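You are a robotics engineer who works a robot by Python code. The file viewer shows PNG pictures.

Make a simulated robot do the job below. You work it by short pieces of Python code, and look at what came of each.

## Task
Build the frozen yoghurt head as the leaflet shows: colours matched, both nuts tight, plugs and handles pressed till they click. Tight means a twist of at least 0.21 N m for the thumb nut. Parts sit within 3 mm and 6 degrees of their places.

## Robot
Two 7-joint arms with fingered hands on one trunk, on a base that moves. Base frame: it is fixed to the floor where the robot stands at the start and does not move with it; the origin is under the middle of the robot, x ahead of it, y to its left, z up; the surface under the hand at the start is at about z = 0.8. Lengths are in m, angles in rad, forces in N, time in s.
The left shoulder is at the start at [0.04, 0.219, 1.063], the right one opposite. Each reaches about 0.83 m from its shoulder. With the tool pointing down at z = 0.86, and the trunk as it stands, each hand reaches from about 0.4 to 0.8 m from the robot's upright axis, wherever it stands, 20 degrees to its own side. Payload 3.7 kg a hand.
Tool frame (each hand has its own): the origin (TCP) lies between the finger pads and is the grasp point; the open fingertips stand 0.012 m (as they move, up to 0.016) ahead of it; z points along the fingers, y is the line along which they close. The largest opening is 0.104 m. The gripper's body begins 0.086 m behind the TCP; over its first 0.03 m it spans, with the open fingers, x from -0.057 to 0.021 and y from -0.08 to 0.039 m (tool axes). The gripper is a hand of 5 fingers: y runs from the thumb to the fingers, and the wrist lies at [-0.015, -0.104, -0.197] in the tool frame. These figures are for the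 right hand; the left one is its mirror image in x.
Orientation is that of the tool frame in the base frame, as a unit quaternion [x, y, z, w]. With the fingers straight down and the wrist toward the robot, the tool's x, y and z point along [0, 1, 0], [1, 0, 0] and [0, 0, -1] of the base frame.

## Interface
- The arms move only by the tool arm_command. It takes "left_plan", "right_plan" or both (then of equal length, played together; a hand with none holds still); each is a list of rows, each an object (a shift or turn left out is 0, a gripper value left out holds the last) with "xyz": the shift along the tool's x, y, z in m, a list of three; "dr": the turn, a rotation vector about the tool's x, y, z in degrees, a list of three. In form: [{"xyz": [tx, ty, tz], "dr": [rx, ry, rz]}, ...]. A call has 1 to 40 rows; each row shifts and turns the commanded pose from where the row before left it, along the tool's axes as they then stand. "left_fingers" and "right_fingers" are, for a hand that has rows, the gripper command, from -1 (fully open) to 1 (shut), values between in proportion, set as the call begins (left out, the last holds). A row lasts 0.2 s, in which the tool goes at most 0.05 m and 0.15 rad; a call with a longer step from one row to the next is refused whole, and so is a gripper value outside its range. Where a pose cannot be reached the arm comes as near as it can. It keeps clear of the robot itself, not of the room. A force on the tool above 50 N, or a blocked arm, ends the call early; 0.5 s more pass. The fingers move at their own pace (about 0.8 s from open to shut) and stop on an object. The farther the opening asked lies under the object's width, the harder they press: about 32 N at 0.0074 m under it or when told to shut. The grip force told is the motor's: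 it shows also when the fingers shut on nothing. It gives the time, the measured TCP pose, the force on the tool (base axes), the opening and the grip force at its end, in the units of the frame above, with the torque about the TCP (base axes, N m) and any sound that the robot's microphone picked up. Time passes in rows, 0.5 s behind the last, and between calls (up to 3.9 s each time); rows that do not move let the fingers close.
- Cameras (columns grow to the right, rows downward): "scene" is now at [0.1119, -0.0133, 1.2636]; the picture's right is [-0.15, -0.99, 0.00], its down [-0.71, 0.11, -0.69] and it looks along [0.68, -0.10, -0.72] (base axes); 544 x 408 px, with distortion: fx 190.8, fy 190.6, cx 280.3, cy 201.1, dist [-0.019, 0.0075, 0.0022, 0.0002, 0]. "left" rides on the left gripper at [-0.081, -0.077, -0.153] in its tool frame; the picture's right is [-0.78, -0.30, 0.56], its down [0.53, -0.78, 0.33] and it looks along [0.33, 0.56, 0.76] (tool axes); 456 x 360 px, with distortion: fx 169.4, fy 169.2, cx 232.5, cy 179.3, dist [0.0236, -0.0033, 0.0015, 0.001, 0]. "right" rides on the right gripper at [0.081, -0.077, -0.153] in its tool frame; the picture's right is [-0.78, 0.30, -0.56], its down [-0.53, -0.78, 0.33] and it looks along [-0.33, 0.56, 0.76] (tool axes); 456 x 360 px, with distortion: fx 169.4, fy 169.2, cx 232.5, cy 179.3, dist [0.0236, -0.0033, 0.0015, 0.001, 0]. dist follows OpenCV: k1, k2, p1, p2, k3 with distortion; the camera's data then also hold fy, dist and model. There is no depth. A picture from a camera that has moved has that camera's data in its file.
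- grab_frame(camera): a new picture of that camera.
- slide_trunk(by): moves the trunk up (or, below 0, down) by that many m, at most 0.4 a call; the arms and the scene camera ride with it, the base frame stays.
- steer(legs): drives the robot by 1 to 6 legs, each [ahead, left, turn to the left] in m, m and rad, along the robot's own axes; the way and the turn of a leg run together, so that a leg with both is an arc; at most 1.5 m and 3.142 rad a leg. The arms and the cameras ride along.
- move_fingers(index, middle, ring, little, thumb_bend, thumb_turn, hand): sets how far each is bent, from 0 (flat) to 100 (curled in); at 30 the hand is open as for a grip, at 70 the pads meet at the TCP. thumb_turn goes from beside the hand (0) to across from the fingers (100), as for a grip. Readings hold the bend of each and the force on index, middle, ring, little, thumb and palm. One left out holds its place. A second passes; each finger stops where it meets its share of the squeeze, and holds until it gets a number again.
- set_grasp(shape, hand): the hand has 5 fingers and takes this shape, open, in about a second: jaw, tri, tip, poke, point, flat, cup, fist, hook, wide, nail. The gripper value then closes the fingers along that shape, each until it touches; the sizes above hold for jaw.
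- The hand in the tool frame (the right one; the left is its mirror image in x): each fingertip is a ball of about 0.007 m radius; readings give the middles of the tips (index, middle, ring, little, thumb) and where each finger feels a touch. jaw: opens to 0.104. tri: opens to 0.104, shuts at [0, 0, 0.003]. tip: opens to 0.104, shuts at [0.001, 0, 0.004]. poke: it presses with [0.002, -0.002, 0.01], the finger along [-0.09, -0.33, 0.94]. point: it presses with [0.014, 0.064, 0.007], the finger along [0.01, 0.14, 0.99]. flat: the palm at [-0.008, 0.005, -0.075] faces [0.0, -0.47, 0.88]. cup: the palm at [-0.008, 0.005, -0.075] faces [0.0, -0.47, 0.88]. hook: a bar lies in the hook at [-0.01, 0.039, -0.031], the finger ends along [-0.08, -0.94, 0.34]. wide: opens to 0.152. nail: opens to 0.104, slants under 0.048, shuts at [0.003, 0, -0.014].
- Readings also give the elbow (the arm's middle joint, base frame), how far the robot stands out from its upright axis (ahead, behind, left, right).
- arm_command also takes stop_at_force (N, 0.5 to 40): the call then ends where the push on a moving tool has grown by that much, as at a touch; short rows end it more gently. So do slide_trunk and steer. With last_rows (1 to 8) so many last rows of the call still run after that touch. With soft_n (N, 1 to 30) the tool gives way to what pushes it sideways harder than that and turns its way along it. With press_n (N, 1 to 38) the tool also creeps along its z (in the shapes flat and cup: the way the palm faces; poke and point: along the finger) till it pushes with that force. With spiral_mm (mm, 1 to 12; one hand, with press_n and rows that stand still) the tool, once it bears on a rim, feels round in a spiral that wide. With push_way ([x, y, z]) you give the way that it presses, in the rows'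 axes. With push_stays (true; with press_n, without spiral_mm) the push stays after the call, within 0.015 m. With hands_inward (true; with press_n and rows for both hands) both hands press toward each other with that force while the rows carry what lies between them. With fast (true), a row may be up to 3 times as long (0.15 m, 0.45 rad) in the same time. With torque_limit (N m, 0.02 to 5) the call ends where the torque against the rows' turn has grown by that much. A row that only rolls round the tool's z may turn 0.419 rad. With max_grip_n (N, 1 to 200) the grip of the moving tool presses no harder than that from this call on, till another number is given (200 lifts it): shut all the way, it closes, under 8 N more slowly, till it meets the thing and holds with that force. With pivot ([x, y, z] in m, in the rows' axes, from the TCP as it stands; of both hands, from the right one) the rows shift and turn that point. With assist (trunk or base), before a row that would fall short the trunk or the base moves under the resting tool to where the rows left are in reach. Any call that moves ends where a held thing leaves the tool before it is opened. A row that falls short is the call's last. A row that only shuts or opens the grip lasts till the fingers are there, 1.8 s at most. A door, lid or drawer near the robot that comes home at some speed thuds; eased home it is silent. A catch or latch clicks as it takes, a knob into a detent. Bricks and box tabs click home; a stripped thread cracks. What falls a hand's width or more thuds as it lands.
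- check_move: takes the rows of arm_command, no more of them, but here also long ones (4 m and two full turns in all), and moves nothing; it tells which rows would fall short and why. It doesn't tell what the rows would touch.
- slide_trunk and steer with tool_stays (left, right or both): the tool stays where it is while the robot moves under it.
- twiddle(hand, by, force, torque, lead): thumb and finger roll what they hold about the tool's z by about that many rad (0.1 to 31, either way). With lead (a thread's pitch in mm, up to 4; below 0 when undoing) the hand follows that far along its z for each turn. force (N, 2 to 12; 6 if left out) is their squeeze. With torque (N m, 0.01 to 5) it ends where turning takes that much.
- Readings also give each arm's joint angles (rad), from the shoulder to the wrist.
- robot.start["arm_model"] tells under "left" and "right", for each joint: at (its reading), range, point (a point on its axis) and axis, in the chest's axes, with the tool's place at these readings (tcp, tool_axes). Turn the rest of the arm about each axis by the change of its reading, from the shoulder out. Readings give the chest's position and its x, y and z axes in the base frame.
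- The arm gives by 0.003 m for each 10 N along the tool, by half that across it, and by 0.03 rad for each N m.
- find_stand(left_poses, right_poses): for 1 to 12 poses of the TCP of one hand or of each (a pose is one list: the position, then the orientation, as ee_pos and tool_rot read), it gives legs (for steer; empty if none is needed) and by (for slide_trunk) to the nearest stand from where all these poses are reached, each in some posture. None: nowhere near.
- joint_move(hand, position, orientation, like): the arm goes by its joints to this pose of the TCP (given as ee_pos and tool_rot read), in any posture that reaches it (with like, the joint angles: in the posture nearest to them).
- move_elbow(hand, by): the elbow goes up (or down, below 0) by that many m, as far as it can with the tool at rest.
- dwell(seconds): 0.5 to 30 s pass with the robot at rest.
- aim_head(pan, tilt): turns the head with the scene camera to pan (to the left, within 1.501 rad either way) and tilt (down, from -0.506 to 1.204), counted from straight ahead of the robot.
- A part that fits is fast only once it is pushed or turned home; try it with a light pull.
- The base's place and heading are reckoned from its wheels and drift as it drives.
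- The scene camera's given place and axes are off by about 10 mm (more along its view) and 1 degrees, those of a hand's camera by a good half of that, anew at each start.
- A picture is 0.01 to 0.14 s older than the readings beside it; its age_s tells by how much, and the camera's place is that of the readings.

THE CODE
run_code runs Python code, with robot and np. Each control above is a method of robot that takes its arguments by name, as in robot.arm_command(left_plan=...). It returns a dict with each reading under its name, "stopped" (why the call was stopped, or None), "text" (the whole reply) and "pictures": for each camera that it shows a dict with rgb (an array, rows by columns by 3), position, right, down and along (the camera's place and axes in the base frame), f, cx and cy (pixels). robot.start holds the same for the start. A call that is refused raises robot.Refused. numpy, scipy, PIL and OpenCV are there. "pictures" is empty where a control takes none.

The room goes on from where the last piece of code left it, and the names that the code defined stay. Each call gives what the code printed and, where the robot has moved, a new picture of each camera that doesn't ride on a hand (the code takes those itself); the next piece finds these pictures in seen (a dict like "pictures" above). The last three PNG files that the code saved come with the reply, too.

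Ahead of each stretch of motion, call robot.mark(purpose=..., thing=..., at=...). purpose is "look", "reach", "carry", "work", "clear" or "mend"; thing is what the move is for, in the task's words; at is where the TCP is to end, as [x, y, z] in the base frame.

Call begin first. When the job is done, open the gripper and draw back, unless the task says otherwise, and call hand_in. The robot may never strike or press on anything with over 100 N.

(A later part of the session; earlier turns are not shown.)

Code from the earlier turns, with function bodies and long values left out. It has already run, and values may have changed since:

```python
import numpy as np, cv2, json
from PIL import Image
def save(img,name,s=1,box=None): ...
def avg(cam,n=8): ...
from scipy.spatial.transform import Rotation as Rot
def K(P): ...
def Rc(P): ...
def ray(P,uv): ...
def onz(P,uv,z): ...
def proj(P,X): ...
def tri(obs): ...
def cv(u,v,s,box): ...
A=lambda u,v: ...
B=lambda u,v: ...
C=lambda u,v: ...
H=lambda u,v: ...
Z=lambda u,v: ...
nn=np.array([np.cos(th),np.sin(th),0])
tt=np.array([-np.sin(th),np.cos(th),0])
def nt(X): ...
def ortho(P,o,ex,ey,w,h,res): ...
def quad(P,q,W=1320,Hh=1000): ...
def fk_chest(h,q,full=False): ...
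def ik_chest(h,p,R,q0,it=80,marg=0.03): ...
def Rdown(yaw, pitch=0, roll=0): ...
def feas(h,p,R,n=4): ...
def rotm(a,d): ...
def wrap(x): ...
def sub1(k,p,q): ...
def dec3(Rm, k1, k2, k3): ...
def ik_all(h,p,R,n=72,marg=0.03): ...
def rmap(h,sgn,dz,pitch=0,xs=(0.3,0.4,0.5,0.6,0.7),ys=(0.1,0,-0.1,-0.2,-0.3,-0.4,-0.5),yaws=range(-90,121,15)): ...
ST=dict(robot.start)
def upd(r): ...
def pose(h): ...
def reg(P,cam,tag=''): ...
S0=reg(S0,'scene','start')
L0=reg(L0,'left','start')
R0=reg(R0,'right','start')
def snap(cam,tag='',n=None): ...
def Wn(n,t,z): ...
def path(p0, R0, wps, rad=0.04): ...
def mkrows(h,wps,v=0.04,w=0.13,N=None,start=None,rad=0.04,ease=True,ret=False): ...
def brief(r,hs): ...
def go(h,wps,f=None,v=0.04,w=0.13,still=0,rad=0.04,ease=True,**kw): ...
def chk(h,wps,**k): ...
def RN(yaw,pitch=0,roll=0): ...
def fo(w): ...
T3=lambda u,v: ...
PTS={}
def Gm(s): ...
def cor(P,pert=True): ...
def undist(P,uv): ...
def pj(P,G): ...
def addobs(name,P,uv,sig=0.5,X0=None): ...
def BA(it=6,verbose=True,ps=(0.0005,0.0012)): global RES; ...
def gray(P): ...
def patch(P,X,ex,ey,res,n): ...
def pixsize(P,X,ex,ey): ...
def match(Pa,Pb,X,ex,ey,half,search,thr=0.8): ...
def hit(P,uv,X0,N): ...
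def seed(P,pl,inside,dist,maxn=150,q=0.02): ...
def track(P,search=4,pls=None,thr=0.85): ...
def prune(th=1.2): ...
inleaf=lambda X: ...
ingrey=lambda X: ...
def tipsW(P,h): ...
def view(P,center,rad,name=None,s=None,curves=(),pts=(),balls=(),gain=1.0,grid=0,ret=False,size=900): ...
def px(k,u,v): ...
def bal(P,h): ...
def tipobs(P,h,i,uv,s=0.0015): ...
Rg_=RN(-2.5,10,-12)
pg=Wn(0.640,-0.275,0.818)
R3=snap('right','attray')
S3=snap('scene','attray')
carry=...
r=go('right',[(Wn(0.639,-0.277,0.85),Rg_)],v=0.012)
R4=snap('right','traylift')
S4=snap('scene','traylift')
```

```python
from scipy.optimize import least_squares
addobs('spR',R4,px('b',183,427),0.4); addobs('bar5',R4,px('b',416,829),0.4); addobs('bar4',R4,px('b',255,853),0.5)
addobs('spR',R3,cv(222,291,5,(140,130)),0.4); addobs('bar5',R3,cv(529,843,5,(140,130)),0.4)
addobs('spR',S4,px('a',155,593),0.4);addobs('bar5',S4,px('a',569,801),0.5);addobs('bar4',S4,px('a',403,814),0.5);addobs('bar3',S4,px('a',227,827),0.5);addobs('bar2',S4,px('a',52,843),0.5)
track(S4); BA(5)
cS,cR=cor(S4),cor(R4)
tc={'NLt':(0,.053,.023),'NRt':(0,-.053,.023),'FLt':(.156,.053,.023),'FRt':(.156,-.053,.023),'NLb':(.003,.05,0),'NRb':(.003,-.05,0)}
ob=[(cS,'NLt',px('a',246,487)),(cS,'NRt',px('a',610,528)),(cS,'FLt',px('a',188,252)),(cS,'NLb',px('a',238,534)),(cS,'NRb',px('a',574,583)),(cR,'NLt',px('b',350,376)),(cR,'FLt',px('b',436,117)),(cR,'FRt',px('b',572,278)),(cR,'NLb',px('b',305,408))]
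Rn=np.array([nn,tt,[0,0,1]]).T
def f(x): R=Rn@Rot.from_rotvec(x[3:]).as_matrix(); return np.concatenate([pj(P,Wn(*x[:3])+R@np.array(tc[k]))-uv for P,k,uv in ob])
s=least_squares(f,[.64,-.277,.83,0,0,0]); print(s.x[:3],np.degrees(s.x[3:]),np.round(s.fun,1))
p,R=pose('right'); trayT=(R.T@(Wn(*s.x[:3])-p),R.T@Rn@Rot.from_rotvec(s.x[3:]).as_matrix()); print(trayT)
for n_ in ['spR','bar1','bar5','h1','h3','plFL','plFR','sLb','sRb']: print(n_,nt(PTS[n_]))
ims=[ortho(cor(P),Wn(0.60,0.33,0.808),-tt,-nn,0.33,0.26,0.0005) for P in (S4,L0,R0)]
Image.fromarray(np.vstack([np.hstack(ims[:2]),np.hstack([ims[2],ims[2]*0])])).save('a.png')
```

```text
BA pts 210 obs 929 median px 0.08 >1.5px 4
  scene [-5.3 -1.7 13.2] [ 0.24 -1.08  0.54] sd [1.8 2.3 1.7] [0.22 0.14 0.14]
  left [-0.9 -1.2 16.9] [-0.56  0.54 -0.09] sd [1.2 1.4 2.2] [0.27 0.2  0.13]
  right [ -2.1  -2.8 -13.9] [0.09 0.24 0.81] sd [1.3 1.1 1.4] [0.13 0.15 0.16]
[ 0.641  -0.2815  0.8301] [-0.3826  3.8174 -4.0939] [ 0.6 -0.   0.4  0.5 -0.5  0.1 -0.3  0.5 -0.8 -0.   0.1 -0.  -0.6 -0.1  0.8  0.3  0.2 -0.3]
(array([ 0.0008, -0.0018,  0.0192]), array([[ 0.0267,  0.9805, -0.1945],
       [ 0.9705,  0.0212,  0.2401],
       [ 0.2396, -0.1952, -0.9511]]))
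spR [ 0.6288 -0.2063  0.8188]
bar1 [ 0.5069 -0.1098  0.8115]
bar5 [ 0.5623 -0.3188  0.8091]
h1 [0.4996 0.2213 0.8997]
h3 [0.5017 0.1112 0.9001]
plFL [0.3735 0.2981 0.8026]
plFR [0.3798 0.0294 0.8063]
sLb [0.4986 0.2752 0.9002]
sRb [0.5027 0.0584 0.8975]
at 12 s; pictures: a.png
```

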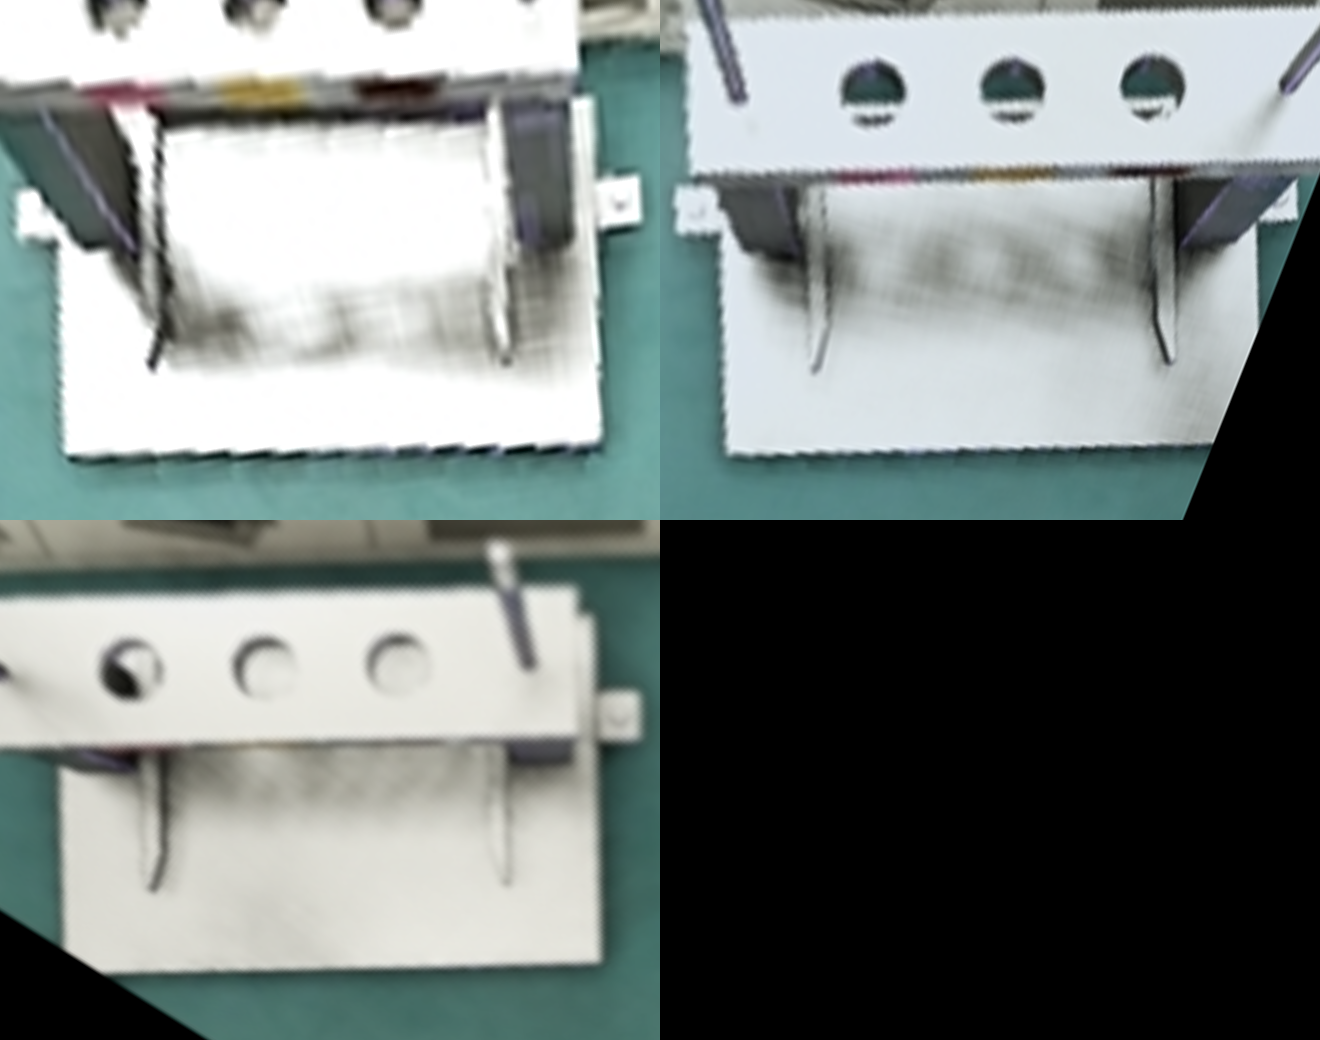

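```python
def trayhand(n,t,z,yaw,tilt=0):
    Rt=Rn@Rot.from_euler('z',yaw,degrees=True).as_matrix()@Rot.from_euler('x',tilt,degrees=True).as_matrix(); R=Rt@trayT[1].T
    return Wn(n,t,z)-R@trayT[0],R
def okplan(h,wps,**k):
    r=robot.check_move(**{h+'_plan':mkrows(h,wps,**k)}); return r['text'].split('\n')[0][:260]
end=[trayhand(0.385,0.0865,0.85,91.2),trayhand(0.385,0.0865,0.807,91.2),trayhand(0.40,0.0865,0.807,91.2)]
for mid in [[(0.60,-0.27,0.89,5),(0.49,-0.25,0.89,35),(0.43,-0.16,0.885,62),(0.39,-0.05,0.875,85)],[(0.60,-0.27,0.89,5),(0.47,-0.28,0.89,35),(0.41,-0.18,0.885,65),(0.385,-0.05,0.875,88)],[(0.60,-0.27,0.89,5),(0.50,-0.24,0.89,30),(0.43,-0.14,0.885,60),(0.385,-0.04,0.875,85)]]:
    print(okplan('right',[trayhand(*m) for m in mid]+end))
```

```text
every row is in reach
every row is in reach
every row is in reach
at 12 s; pictures: scene
```

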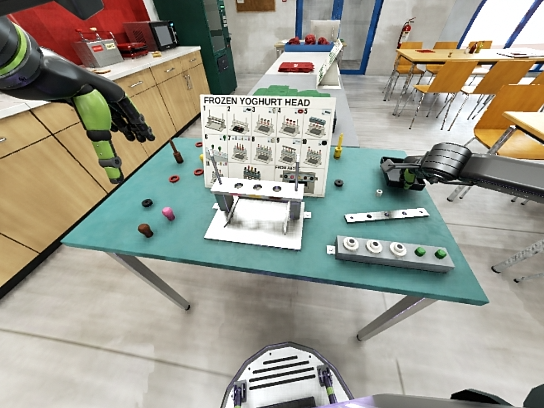

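```python
mid=[(0.61,-0.275,0.885,3),(0.47,-0.28,0.89,36),(0.395,-0.20,0.885,68),(0.375,-0.09,0.875,88),(0.38,0.03,0.86,91.2)]
wp=[trayhand(*m) for m in mid]+[trayhand(0.385,0.0865,0.825,91.2)]
print(okplan('right',wp+end[1:]))
rows,Pk,Rk=mkrows('right',wp,v=0.01,w=0.04,ret=True)
cl=[]
for p,R in zip(Pk,Rk.as_matrix()):
    c=np.array([[a,b,0.023] for a in np.linspace(0,.156,10) for b in(-.053,.053)]); X=nt(p+(trayT[0]+c@trayT[1].T)@R.T)
    cl.append(np.min(np.hypot(np.maximum(0,0.47-X[:,0]),np.maximum(0,0.03-X[:,1]))))
print(min(cl))
if min(cl)>0.02 and okplan('right',wp+end[1:]).startswith('every'):
    r=go('right',wp,v=0.04,w=0.12)
    R5=snap('right','trayover'); S5=snap('scene','trayover'); L5=snap('left','trayover')
    for P in (R5,S5,L5): print(track(P))
    BA(5); save(R5['rgb'],'a.png',3)
```

```text
every row is in reach
0.01584804527085726
at 12 s; pictures: scene
```

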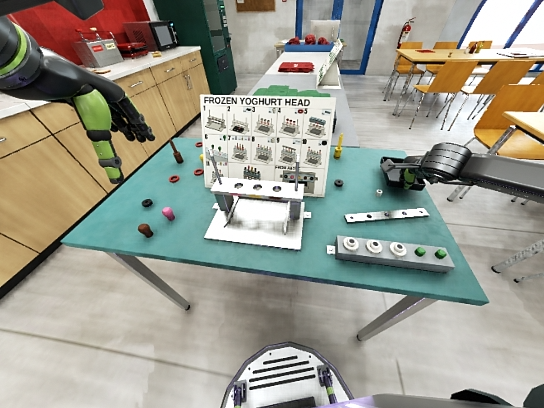

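```python
mid=[(0.61,-0.275,0.885,3),(0.46,-0.29,0.89,36),(0.382,-0.215,0.885,68),(0.368,-0.10,0.875,88),(0.378,0.03,0.86,91.2)]
wp=[trayhand(*m) for m in mid]+[trayhand(0.385,0.0865,0.825,91.2)]
ok=okplan('right',wp+end[1:]); print(ok)
rows,Pk,Rk=mkrows('right',wp,v=0.01,w=0.04,ret=True)
cl=[]
for p,R in zip(Pk,Rk.as_matrix()):
    c=np.array([[a,b,0.023] for a in np.linspace(0,.156,10) for b in(-.053,.053)]); X=nt(p+(trayT[0]+c@trayT[1].T)@R.T)
    cl.append(np.min(np.hypot(np.maximum(0,0.47-X[:,0]),np.maximum(0,0.03-X[:,1]))))
print(min(cl))
if min(cl)>0.02 and ok.startswith('every'):
    r=go('right',wp,v=0.04,w=0.12)
    R5=snap('right','trayover'); S5=snap('scene','trayover'); L5=snap('left','trayover')
    for P in (R5,S5,L5): print(track(P))
    BA(5); save(R5['rgb'],'a.png',3)
```

```text
every row is in reach
0.02924208810861962
t=19.8 stopped: None | right joints allow a turn about the tool's z of: [0.0, -0.175]
  right nt [0.3824 0.0828 0.8446] F [-1.2, -0.8, -0.7] M [-0.1, -0.01, -0.01] w 0.0 gf 30.5 ff [14.4, 15.7, 0.1, 0.1, 30.1, 0.0]
   err mm [ 0.3 -0.8  0.8] deg [-0.01 -0.3  -0.06] q [-1.168, 2.375, 0.892, 2.281, -2.505, 0.332, -2.311] elb [0.2645, -0.4288, 1.1466]
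29
129
130
BA pts 222 obs 1229 median px 0.08 >1.5px 5
  scene [-4.3 -3.  13.8] [ 0.13 -1.14  0.5 ] sd [1.4 1.8 1.2] [0.17 0.13 0.11]
  left [-0.3 -2.  17.1] [-0.62  0.55 -0.1 ] sd [1.  1.2 1.6] [0.21 0.13 0.11]
  right [ -1.2  -3.3 -12.6] [0.11 0.07 0.71] sd [1.  0.8 1. ] [0.11 0.09 0.11]
at 20 s; pictures: scene, a.png
```

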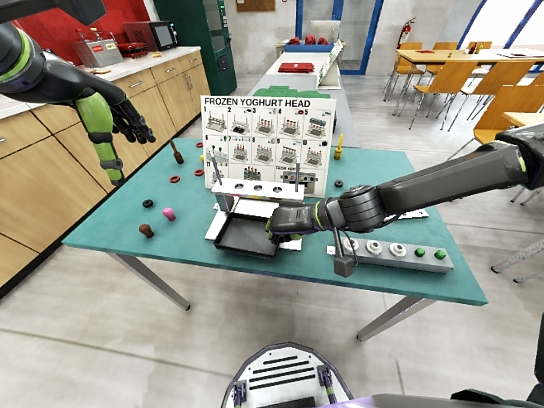

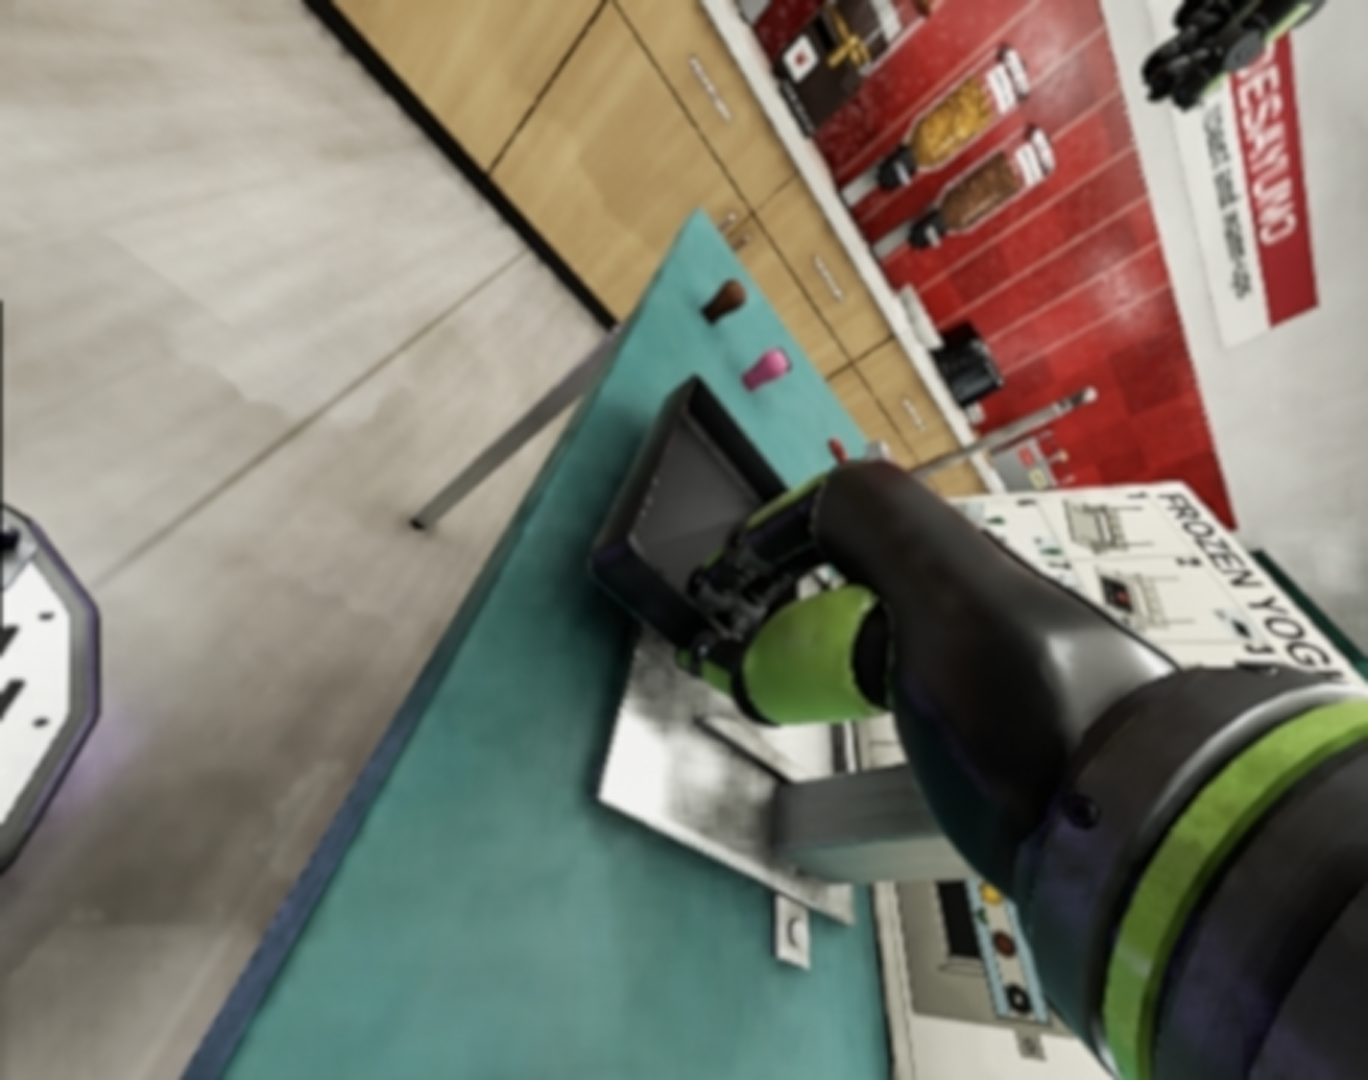

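```python
addobs('plFR',R5,T3(599,796),0.6); addobs('sLt',R5,T3(1092,394),0.6)
addobs('tFL',R5,T3(700,208),0.7);addobs('tFL',S0,A(68,703),0.7)
addobs('legL',R5,T3(417,526),0.7);addobs('legL',S0,(188,309.5),0.8)
addobs('tabR',R5,T3(795,932),0.5);addobs('tabR',R0,pj(cor(R0),Wn(0.60-0.0005*197,0.33-0.0005*619,0.808)),0.5);addobs('tabR',S4,pj(cor(S4),Wn(0.60-0.0005*202,0.33-0.0005*619,0.808)),0.5)
BA(6)
for n_ in ['plFR','plFL','sLt','tFL','legL','tabR','h1','h3','sLb','sRb']: print(n_,nt(PTS[n_]),[float(np.round(np.linalg.norm(v),1)) for k,v in RES.items() if k[0]==n_])
def traycurves(P,T=None):
    T=T or trayT; p,R=P['poses']['right']
    f=lambda c:p+(T[0]+np.array(c)@T[1].T)@R.T
    return [f([[0,.053,.023],[.156,.053,.023],[.156,-.053,.023],[0,-.053,.023],[0,.053,.023]]),f([[.003,.05,0],[.153,.05,0],[.153,-.05,0],[.003,-.05,0],[.003,.05,0]])]
view(S5,Wn(0.42,0.166,0.83),55,'a.png',curves=traycurves(S5),gain=1.5)
view(L5,Wn(0.42,0.166,0.83),75,'b.png',curves=traycurves(L5),gain=1.5)
view(R5,(240,220),100,'c.png',curves=traycurves(R5),gain=1.5)
```

```text
BA pts 225 obs 1238 median px 0.08 >1.5px 6
  scene [-4.6 -2.5 14. ] [ 0.18 -1.12  0.51] sd [1.4 1.8 1.2] [0.16 0.12 0.11]
  left [-0.3 -2.1 17.2] [-0.62  0.54 -0.1 ] sd [1.  1.2 1.6] [0.2  0.13 0.11]
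  right [ -1.3  -3.5 -12.5] [0.11 0.09 0.72] sd [1.  0.8 1. ] [0.11 0.09 0.11]
plFR [0.3803 0.0294 0.808 ] [0.4, 0.2, 0.1]
plFL [0.3739 0.2976 0.8026] [0.2, 0.2]
sLt [0.4998 0.2744 1.012 ] [0.7, 0.5, 0.6, 0.5]
tFL [0.3019 0.7122 0.7963] [0.4, 0.3]
legL [ 0.3488  0.6668 -0.0154] [0.7, 1.5]
tabR [0.502  0.0193 0.8067] [0.3, 0.5, 0.7]
h1 [0.5    0.2209 0.8996] [0.1, 0.4, 0.3]
h3 [0.5023 0.1109 0.8998] [0.2, 0.2, 0.1]
sLb [0.499  0.2748 0.9001] [0.1, 0.2, 0.2]
sRb [0.5034 0.0581 0.8972] [0.6, 0.4, 0.3]
a.png img 14 x0,y0,s 198 171 8
b.png img 15 x0,y0,s 287 110 6
c.png img 13 x0,y0,s 140 120 4
at 20 s; pictures: a.png, b.png, c.png
```

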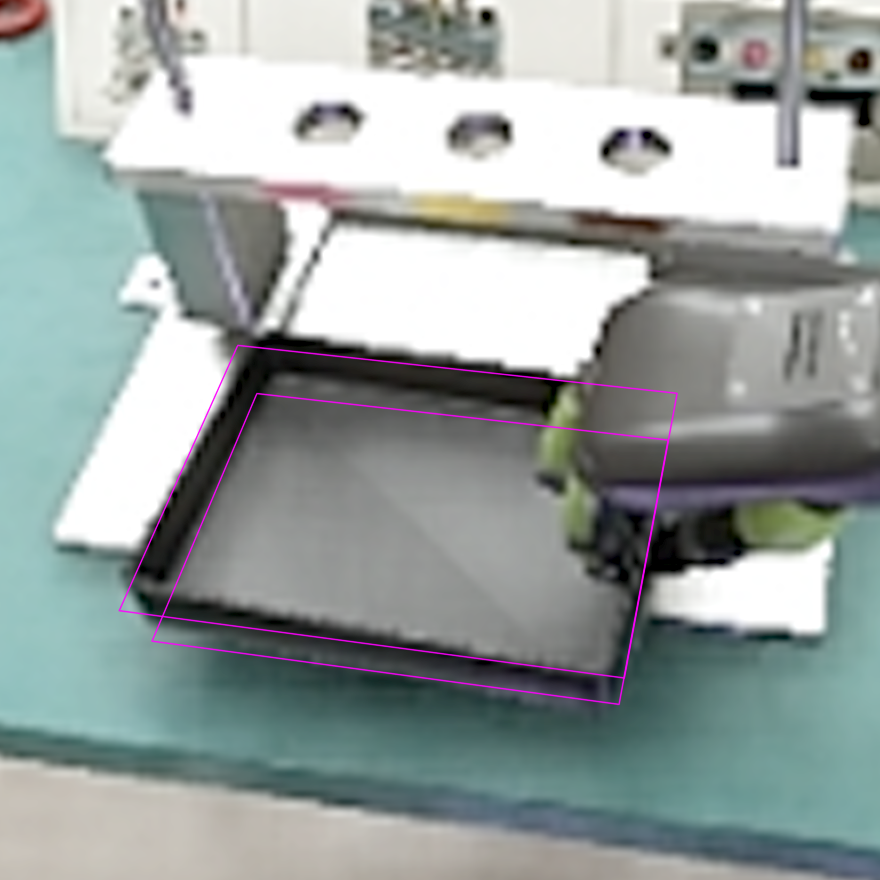

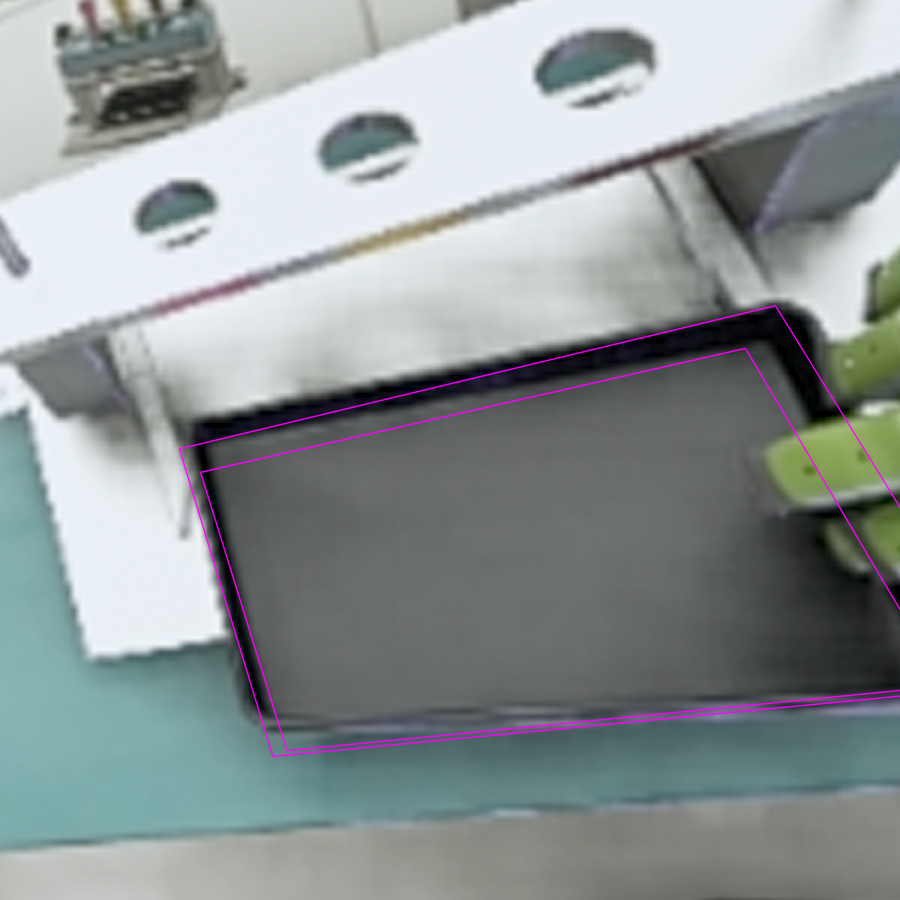

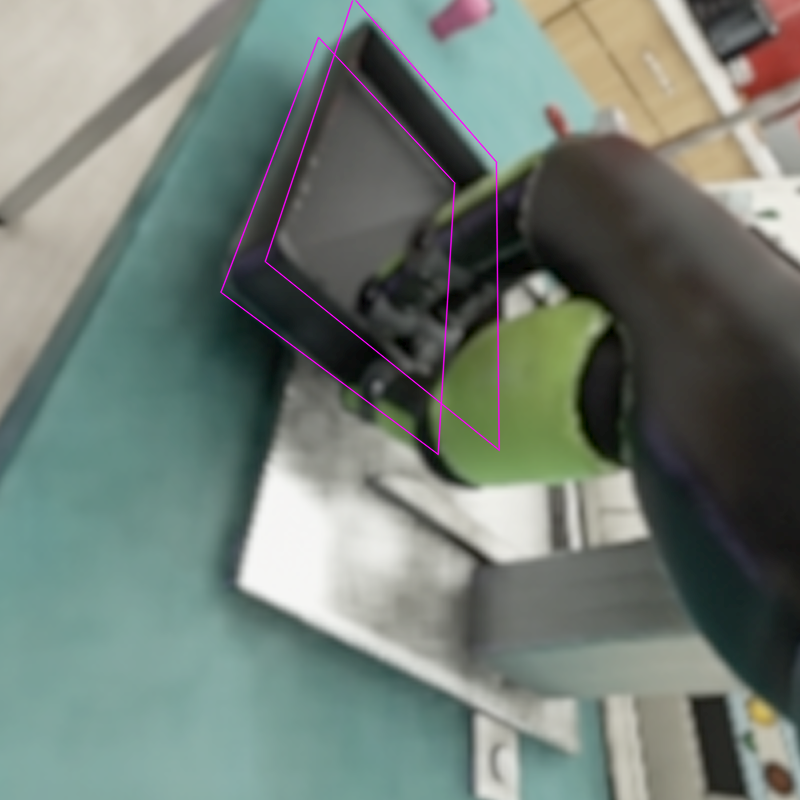

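```python
cS,cL,cR=cor(S5),cor(L5),cor(R5)
ob=[(cS,'FRt',px('a',240,333)),(cS,'FLt',px('a',122,585)),(cS,'NLt',px('a',620,685)),(cS,'NLb',px('a',612,712)),(cS,'FLb',px('a',152,622)),(cL,'FRt',px('b',186,420)),(cL,'FLt',px('b',243,722)),(cL,'NRt',px('b',802,296)),(cR,'NLt',px('c',272,237)),(cR,'FLt',px('c',370,22)),(cR,'NLb',px('c',225,268))]
def tcs(L_,W_,h_,d):
    return {'NLt':(0,W_,h_),'NRt':(0,-W_,h_),'FLt':(L_,W_,h_),'FRt':(L_,-W_,h_),'NLb':(d,W_-d,0),'FLb':(L_-d,W_-d,0)}
def f(x):
    R=Rn@Rot.from_euler('z',90,degrees=True).as_matrix()@Rot.from_rotvec(x[3:6]).as_matrix(); tc=tcs(*x[6:])
    return np.r_[np.concatenate([pj(P,Wn(*x[:3])+R@np.array(tc[k]))-uv for P,k,uv in ob]),(x[6:]-[.156,.053,.023,.003])/0.003]
s=least_squares(f,[.385,.086,.825,0,0,0,.156,.053,.023,.003]); print(s.x[:3],np.degrees(s.x[3:6]),s.x[6:],np.round(s.fun,1))
p,R=pose('right'); trayT=(R.T@(Wn(*s.x[:3])-p),R.T@Rn@Rot.from_euler('z',90,degrees=True).as_matrix()@Rot.from_rotvec(s.x[3:6]).as_matrix())
ims=[ortho(cor(P),Wn(0.60,0.33,z),-tt,-nn,0.33,0.26,0.0005) for P,z in ((L0,0.8065),(S4,0.8065),(L0,0.814),(S4,0.814))]
Image.fromarray(np.vstack([np.hstack(ims[:2]),np.hstack(ims[2:])])).save('a.png')
print(nt(tri([(cR,px('c',366,481)),(cor(L0),C(1276,886)),(cor(R0),H(211,459))])[0]), nt(tri([(cor(L0),C(738,995)),(cor(R0),H(77,346)),(cor(S0),A(1046,615))])[0]))
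```

```text
[0.3832 0.0849 0.8313] [-0.5393  2.8209 -3.7325] [0.1573 0.0532 0.0217 0.0015] [ 2.5 -0.6 -0.2 -0.2 -1.8 -1.1 -0.4 -0.7 -0.5 -0.7 -0.5  0.1  0.2  0.2  0.4  0.7  0.2 -0.  -1.3 -1.2 -0.2  1.   0.4  0.1 -0.4 -0.5]
[0.4187 0.0751 0.8104] [0.4146 0.2524 0.8114]
at 20 s; pictures: a.png
```

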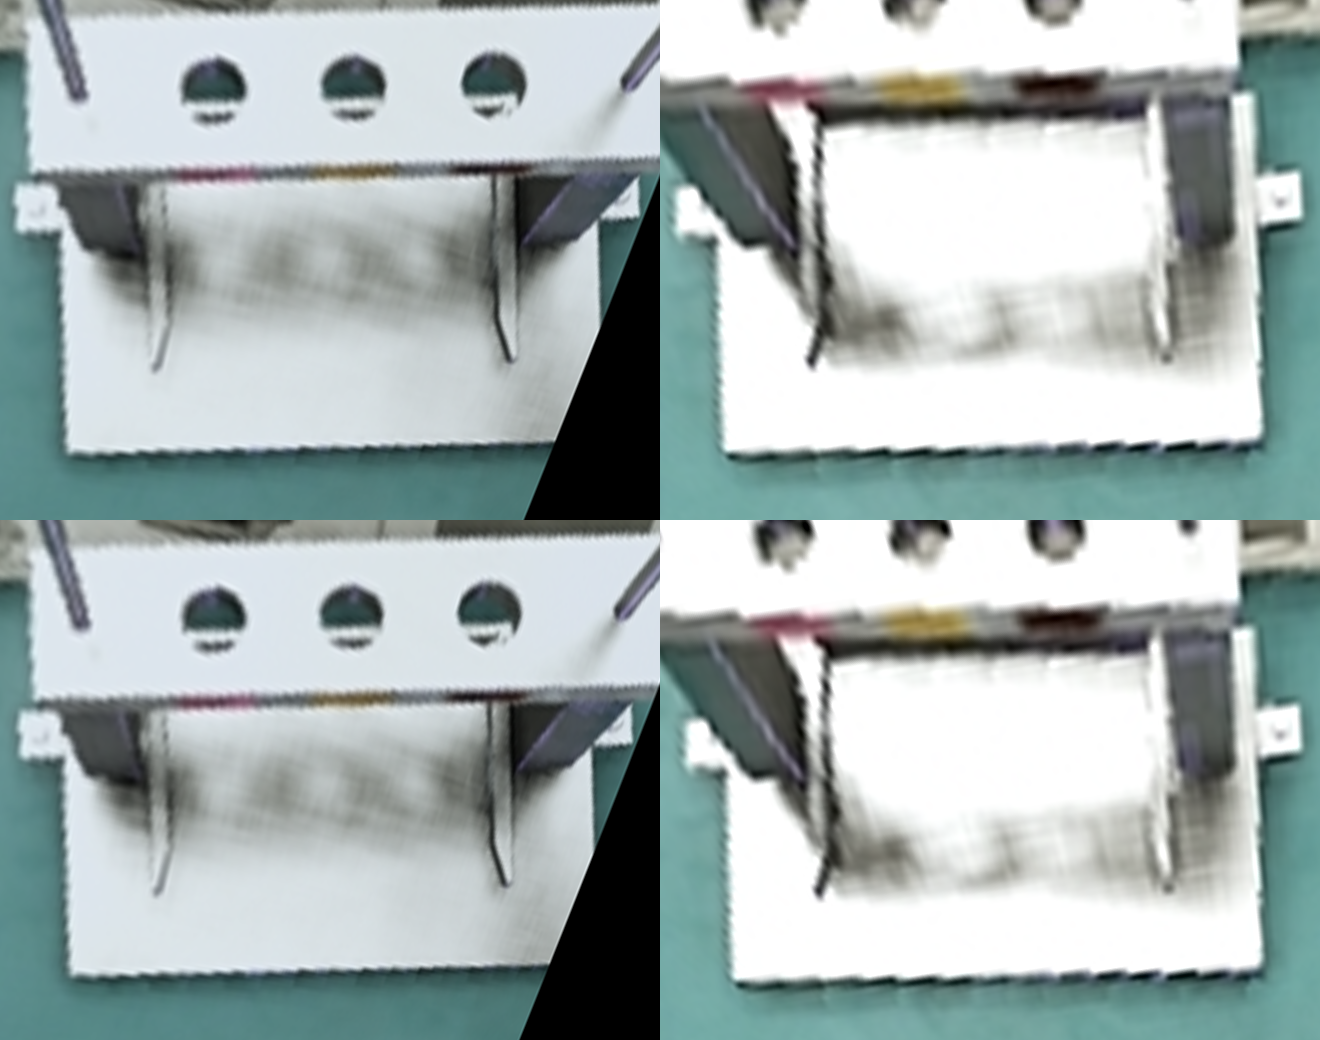

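```python
wp=[(*trayhand(0.378,0.0865,0.817,91.2),0.005),(*trayhand(0.380,0.0865,0.8085,91.2),0.005),trayhand(0.399,0.0865,0.8075,91.2)]
ok=okplan('right',wp,v=0.008,w=0.05); print(ok)
if ok.startswith('every'):
    r=go('right',wp,v=0.008,w=0.05,stop_at_force=6)
    S6=snap('scene','traydown'); L6=snap('left','traydown')
    view(S6,Wn(0.42,0.166,0.83),55,'a.png',curves=traycurves(S6),gain=1.5)
    view(L6,Wn(0.42,0.166,0.83),75,'b.png',curves=traycurves(L6),gain=1.5)
```

```text
right hand would fall short: row 4 (row 4: joint 1, 5 at its end (1 is at the shoulder); short by 0.009 m and 0.0 rad; another posture of the arm reaches the last pose; with assist the robot looks for a place from which the rows are in reach)
at 20 s; pictures: scene
```

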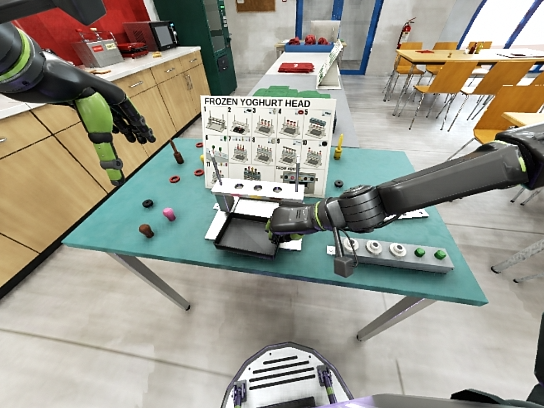

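```python
ch=np.array(ST['chest position']); print(ch,ST['right_joint angles'])
for p,R in [pose('right'),wp[0][:2],wp[-1][:2]]:
    Q,E=ik_all('right',p-ch,R,48,marg=0.0); m=(E[:,1]<-0.25)&(E[:,2]>-0.15)&(Q[:,0]<0.5)&(Q[:,1]>1.57)
    print(np.round(np.c_[Q[m],E[m]+ch],2)); print()
for yaw in (89,90,91.2):
  for tl in (0,-3):
    w_=[(*trayhand(0.378,0.0865,0.817,yaw,tl),0.005),(*trayhand(0.380,0.0865,0.8085,yaw,tl),0.005),trayhand(0.399,0.0865,0.8075,yaw,tl)]
    print(yaw,tl,okplan('right',w_,v=0.008,w=0.05)[:140])
```

```text
[ 0.0019 -0.0001  1.0643] [-1.168, 2.375, 0.892, 2.281, -2.505, 0.332, -2.311]
[[-0.95  2.56  0.6   2.28 -0.21 -0.26  1.81  0.27 -0.38  1.21]
 [-1.03  2.47  0.72  2.28  0.21 -0.26  1.33  0.27 -0.41  1.18]
 [-1.14  2.39  0.85  2.28  0.56 -0.31  0.92  0.27 -0.42  1.15]
 [-1.14  2.39  0.85  2.28 -2.59  0.31 -2.22  0.27 -0.42  1.15]]

[[-1.02  2.53  0.59  2.24 -0.68 -0.22  2.15  0.28 -0.39  1.19]
 [-1.11  2.44  0.7   2.24 -0.16 -0.17  1.58  0.27 -0.41  1.16]
 [-1.02  2.53  0.59  2.24  2.46  0.22 -0.99  0.28 -0.39  1.19]]

[[-1.07  2.51  0.61  2.16 -0.85 -0.17  2.29  0.28 -0.4   1.18]
 [-1.07  2.51  0.61  2.16  2.3   0.17 -0.86  0.28 -0.4   1.18]]

89 0 right hand would fall short: row 3 (row 3: joint 1, 5 at its end (1 is at the shoulder); short by 0.005 m and 0.017 rad; another posture of 
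89 -3 right hand would fall short: row 3 (row 3: joint 1, 5 at its end (1 is at the shoulder); short by 0.007 m and 0.017 rad; another posture of 
90 0 right hand would fall short: row 3 (row 3: joint 1, 5 at its end (1 is at the shoulder); short by 0.004 m and 0.017 rad; another posture of 
90 -3 right hand would fall short: row 3 (row 3: joint 1, 5 at its end (1 is at the shoulder); short by 0.006 m and 0.017 rad; another posture of 
91.2 0 right hand would fall short: row 4 (row 4: joint 1, 5 at its end (1 is at the shoulder); short by 0.009 m and 0.0 rad; another posture of th
91.2 -3 right hand would fall short: row 3, 4 (row 3: joint 1, 5 at its end (1 is at the shoulder); short by 0.005 m and 0.017 rad; another posture
at 20 s; pictures: scene
```

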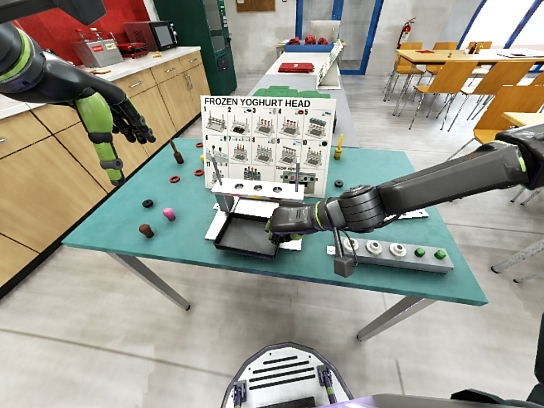

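```python
for z in (0.83,0.84,0.85):
  for n_ in (0.392,0.398):
    print(z,n_,okplan('right',[trayhand(n_,0.0865,z,91.2)],v=0.008,w=0.04)[:140])
```

```text
0.83 0.392 every row is in reach
0.83 0.398 every row is in reach
0.84 0.392 every row is in reach
0.84 0.398 every row is in reach
0.85 0.392 every row is in reach
0.85 0.398 every row is in reach
at 20 s; pictures: scene
```

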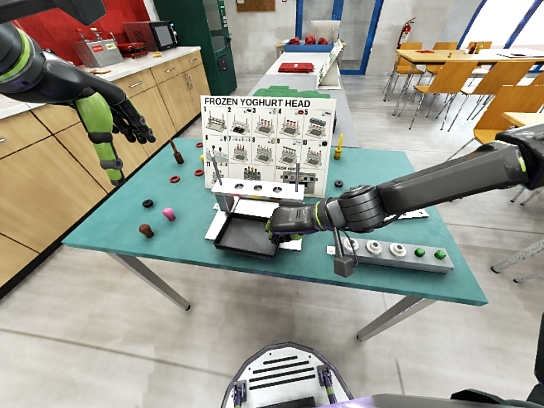

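```python
r=go('right',[trayhand(0.397,0.0865,0.830,91.2)],v=0.008,w=0.04)
r=upd(robot.slide_trunk(by=-0.026,stop_at_force=3)); brief(r,['right']); print(r['chest position'],r['right_joint angles'],r['robot x, y, heading'])
S6=snap('scene','traydown'); L6=snap('left','traydown')
for P in (S6,L6): print(track(P))
BA(4,False)
view(S6,Wn(0.42,0.166,0.83),55,'a.png',curves=traycurves(S6),gain=1.5)
view(L6,Wn(0.42,0.166,0.83),75,'b.png',curves=traycurves(L6),gain=1.5)
p,R=pose('right'); print(nt(p+R@trayT[0]))
```

```text
t=20.9 stopped: None | right joints allow a turn about the tool's z of: [0.0, -0.349]
  right nt [0.3971 0.0848 0.842 ] F [-0.1, 0.3, -1.0] M [-0.08, 0.02, 0.02] w 0.0 gf 30.0 ff [14.5, 15.6, 0.0, 0.0, 30.2, 0.0]
   err mm [ 0.6  1.  -1.2] deg [-0.06  0.16  0.06] q [-1.129, 2.384, 0.798, 2.185, -2.494, 0.11, -2.381] elb [0.2644, -0.426, 1.1544]
t=22.8 stopped: the force on the tool changed by as much as was asked; the commanded pose is now the measured one | stopped: the force on the tool changed by as much as was asked; the commanded pose is now the measured one
  right nt [0.3968 0.0841 0.8257] F [-1.0, -0.3, 0.4] M [-0.09, 0.02, 0.01] w 0.0 gf 30.1 ff [14.5, 16.3, 0.0, 0.0, 31.0, 0.1]
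[0.0012, 0.0002, 1.0451] [-1.124, 2.389, 0.792, 2.187, -2.546, 0.11, -2.325] [-0.0004, -0.0042, 0.002]
131
117
a.png img 16 x0,y0,s 197 167 8
b.png img 17 x0,y0,s 287 107 6
[0.3972 0.0869 0.8125]
at 23 s; pictures: scene, a.png, b.png
```

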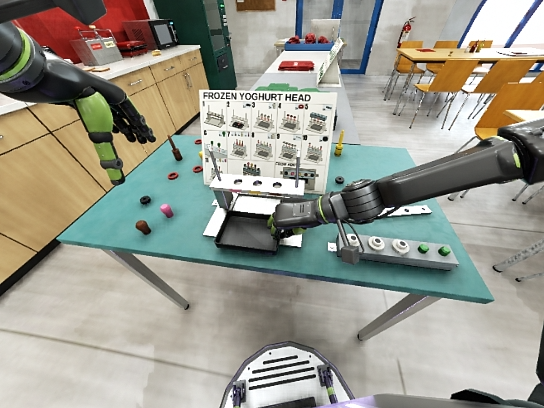

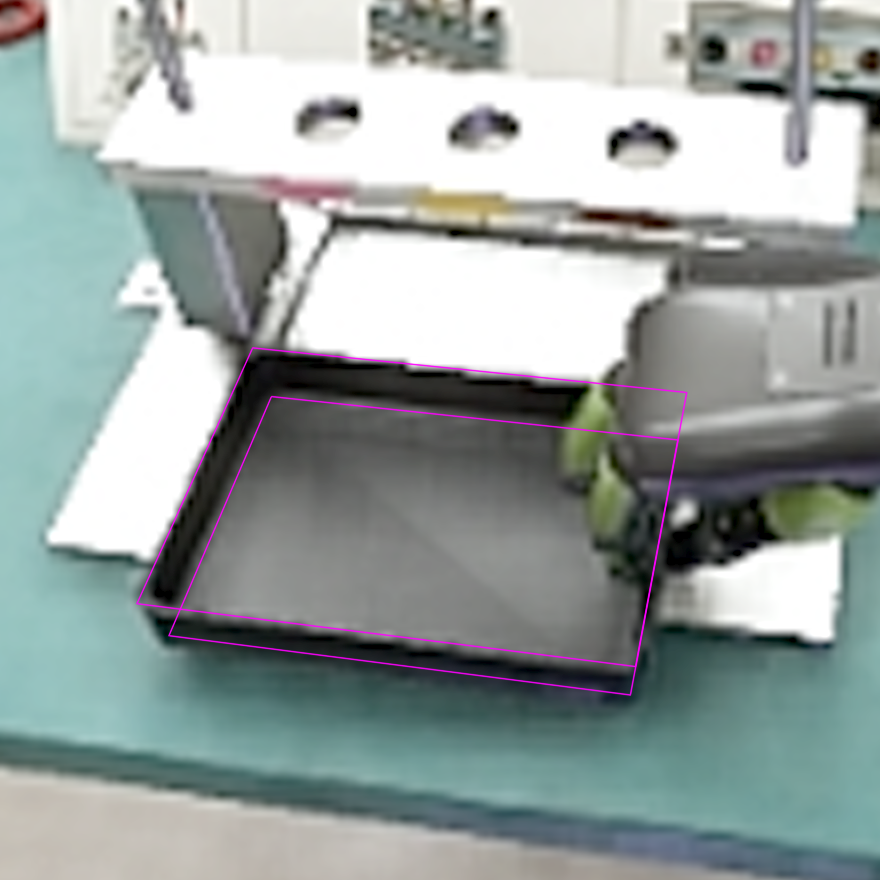

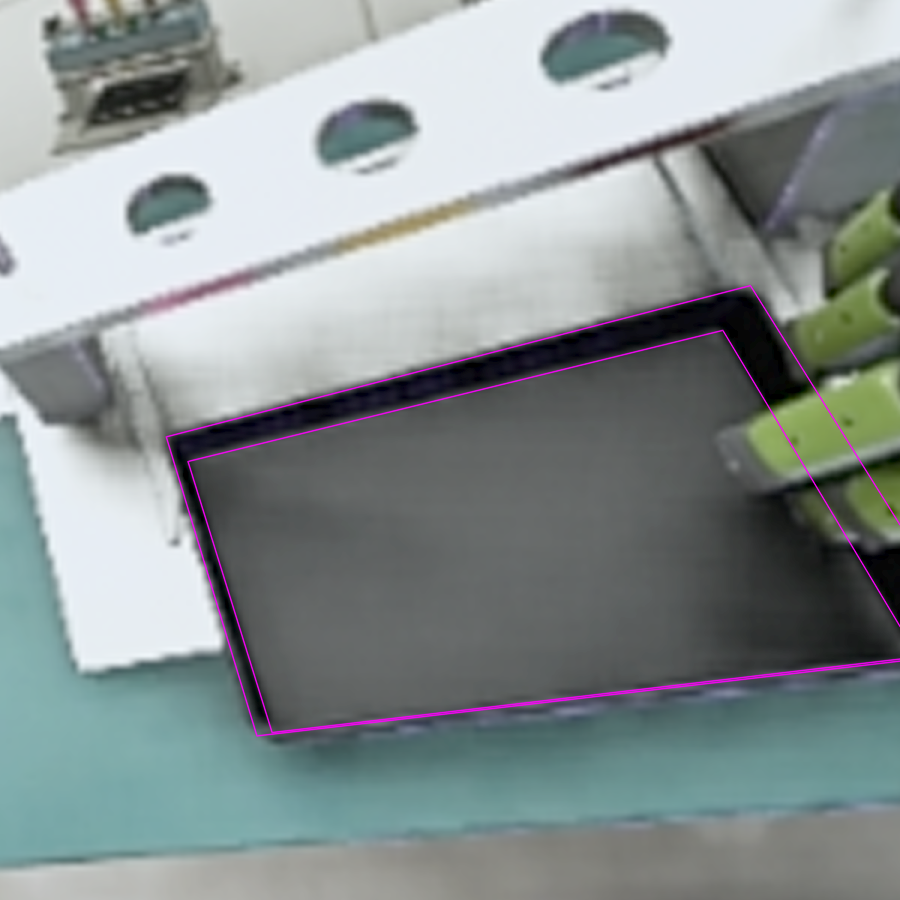

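```python
p,R=pose('right')
for tgt in [(Wn(0.40,-0.09,0.93),RN(30,0,-10)),(Wn(0.40,-0.09,0.93),RN(45,0,-5)),(Wn(0.40,-0.09,0.93),RN(60,0,-5)),(Wn(0.40,-0.09,0.93),RN(15,-10,-5))]:
    w_=[(p+[0,0,0.045],R,0.02),(Wn(0.39,0.0,0.92),RN(80,8,-12)),tgt]
    r=robot.check_move(right_plan=mkrows('right',w_)); print(r['text'].split('\n')[0]); print({k:v for k,v in r.items() if k not in('text','pictures')})
    Q,E=ik_all('right',tgt[0]-ST['chest position'],tgt[1],24,marg=0.0); m=(E[:,1]<-0.25)&(Q[:,5]<0)
    print(np.round(np.c_[Q[m],E[m]+ST['chest position']],2))
```

```text
right hand would fall short: row 8, 10 (row 8: joint 4 at its end (1 is at the shoulder); short by 0.007 m and 0.07 rad; the last pose is in reach with the trunk moved by -0.05 m; with assist the robot looks for a place from which the rows are in reach)
{'stopped': None, 'right hand would fall short': 'row 8, 10 (row 8: joint 4 at its end (1 is at the shoulder); short by 0.007 m and 0.07 rad; the last pose is in reach with the trunk moved by -0.05 m; with assist the robot looks for a place from which the rows are in reach)', 'right fingertips at the last pose, as now bent (base frame)': [[0.357, -0.199, 0.924], [0.36, -0.215, 0.927], [0.351, -0.222, 0.999], [0.351, -0.233, 1.005], [0.348, -0.209, 0.926]]}
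[]
every row is in reach
{'stopped': None, 'every row is in reach': '', 'right fingertips at the last pose, as now bent (base frame)': [[0.354, -0.198, 0.925], [0.361, -0.213, 0.926], [0.357, -0.227, 0.997], [0.36, -0.238, 1.003], [0.348, -0.21, 0.927]]}
[[ 2.72  1.16 -2.46  2.48  1.46 -0.97  0.8   0.11 -0.5   1.17]
 [ 2.12  1.29 -1.78  2.48  1.42 -1.22  0.76  0.13 -0.52  1.1 ]
 [ 1.34  1.23 -0.92  2.48  1.37 -1.47  0.71  0.16 -0.51  1.03]
 [ 0.97  1.05 -0.48  2.48  1.31 -1.72  0.66  0.19 -0.49  0.97]
 [ 0.83  0.82 -0.25  2.48  1.22 -1.96  0.58  0.21 -0.45  0.91]
 [-0.08  2.42  0.18  2.48  1.54 -0.46  0.85  0.08 -0.43  1.28]
 [-0.18  2.19  0.36  2.48  1.5  -0.71  0.83  0.09 -0.47  1.23]
 [-0.42  1.98  0.68  2.48  1.46 -0.97  0.8   0.11 -0.5   1.17]
 [-1.02  1.85  1.36  2.48  1.42 -1.22  0.76  0.13 -0.52  1.1 ]]
every row is in reach
{'stopped': None, 'every row is in reach': '', 'right fingertips at the last pose, as now bent (base frame)': [[0.351, -0.198, 0.925], [0.362, -0.21, 0.926], [0.362, -0.225, 0.997], [0.368, -0.235, 1.002], [0.348, -0.211, 0.926]]}
[[ 2.76  1.22 -2.53  2.42  1.65 -0.87  0.36  0.1  -0.51  1.15]
 [ 2.04  1.35 -1.72  2.42  1.57 -1.12  0.37  0.12 -0.52  1.08]
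 [ 1.17  1.26 -0.76  2.42  1.5  -1.37  0.36  0.15 -0.52  1.02]
 [ 0.86  1.06 -0.35  2.42  1.43 -1.62  0.34  0.17 -0.49  0.95]
 [ 0.76  0.83 -0.16  2.42  1.36 -1.87  0.29  0.2  -0.45  0.9 ]
 [-0.07  2.37  0.12  2.42  1.96 -0.38  0.16  0.08 -0.44  1.27]
 [-0.15  2.14  0.29  2.42  1.76 -0.62  0.31  0.08 -0.48  1.22]
 [-0.38  1.93  0.62  2.42  1.65 -0.87  0.36  0.1  -0.51  1.15]
 [-1.1   1.79  1.42  2.42  1.57 -1.12  0.37  0.12 -0.52  1.08]]
every row is in reach
{'stopped': None, 'every row is in reach': '', 'right fingertips at the last pose, as now bent (base frame)': [[0.357, -0.2, 0.924], [0.357, -0.216, 0.925], [0.359, -0.227, 0.997], [0.357, -0.239, 1.002], [0.346, -0.208, 0.927]]}
[[ 2.77  0.77 -2.53  2.38  1.64 -1.04  1.34  0.14 -0.43  1.26]
 [ 2.52  0.94 -2.22  2.38  1.56 -1.29  1.35  0.17 -0.47  1.2 ]
 [ 2.13  1.04 -1.78  2.38  1.49 -1.54  1.34  0.19 -0.48  1.14]
 [ 1.67  1.02 -1.26  2.38  1.41 -1.79  1.31  0.22 -0.48  1.07]
 [-0.38  2.37  0.62  2.38  1.64 -1.04  1.34  0.14 -0.43  1.26]
 [-0.62  2.2   0.92  2.38  1.56 -1.29  1.35  0.17 -0.47  1.2 ]
 [-1.01  2.1   1.37  2.38  1.49 -1.54  1.34  0.19 -0.48  1.14]]
at 23 s; pictures: scene
```

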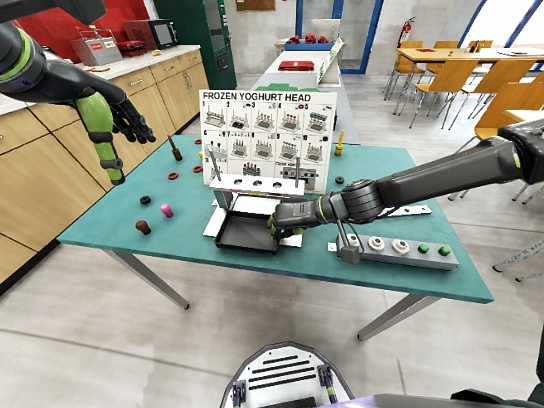

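```python
def go(h,wps,f=None,v=0.04,w=0.13,still=0,pre=0,rad=0.04,ease=True,check=True,**kw):
    rows=[{'xyz':[0,0,0]}]*pre+(mkrows(h,wps,v,w,rad=rad,ease=ease) if wps else [])+[{'xyz':[0,0,0]}]*still
    a={h+'_plan':rows}
    if check and wps:
        t=robot.check_move(**a)['text'].split('\n')[0]
        if not t.startswith('every'): raise Exception('not moved: '+t)
    if f is not None: a[h+'_fingers']=float(f)
    r=upd(robot.arm_command(**a,**kw)); brief(r,[h])
    if wps:
        p,R=pose(h); print('   err mm',np.round((nt(p)-nt(wps[-1][0]))*1000,1),'deg',np.round(Rot.from_matrix(R@wps[-1][1].T).as_rotvec(degrees=True),2),'q',r[h+'_joint angles'],'elb',r[h+'_elbow'])
    return r
p,R=pose('right')
robot.mark(purpose='clear',thing='drip tray',at=list(Wn(0.40,-0.09,0.93)))
r=go('right',[(p+[0,0,0.05],R,0.02),(Wn(0.39,0.0,0.92),RN(80,8,-12)),(Wn(0.40,-0.09,0.93),RN(45,0,-5))],f=fo(0.026),pre=3)
R7=snap('right','rack'); S7=snap('scene','rack'); L7=snap('left','rack')
for P in (R7,S7,L7): print(track(P))
BA(4); save(R7['rgb'],'a.png',3)
```

```text
t=27.0 stopped: None | right joints allow a turn about the tool's z of: [0.0, 0.0]
  right nt [ 0.3993 -0.0891  0.9293] F [0.9, 1.1, -0.3] M [0.0, -0.01, 0.0] w 0.0264 gf 0.1 ff [0.0, 0.0, 0.0, 0.0, 0.0, 0.1]
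   err mm [-0.7  0.9 -0.7] deg [ 0.23 -0.25 -0.13] q [-0.105, 2.334, 0.234, 2.494, -1.644, 0.548, -2.267] elb [0.0819, -0.4421, 1.2641]
112
133
118
BA pts 229 obs 1853 median px 0.08 >1.5px 13
  scene [-4.9 -2.1 13.9] [ 0.22 -1.1   0.5 ] sd [1.2 1.5 1.1] [0.13 0.11 0.09]
  left [-0.1 -2.7 16.8] [-0.68  0.53 -0.13] sd [0.9 1.  1.4] [0.17 0.11 0.09]
  right [ -1.3  -3.5 -12.5] [0.13 0.08 0.69] sd [1.  0.6 1. ] [0.1  0.07 0.09]
at 27 s; pictures: scene, a.png
```

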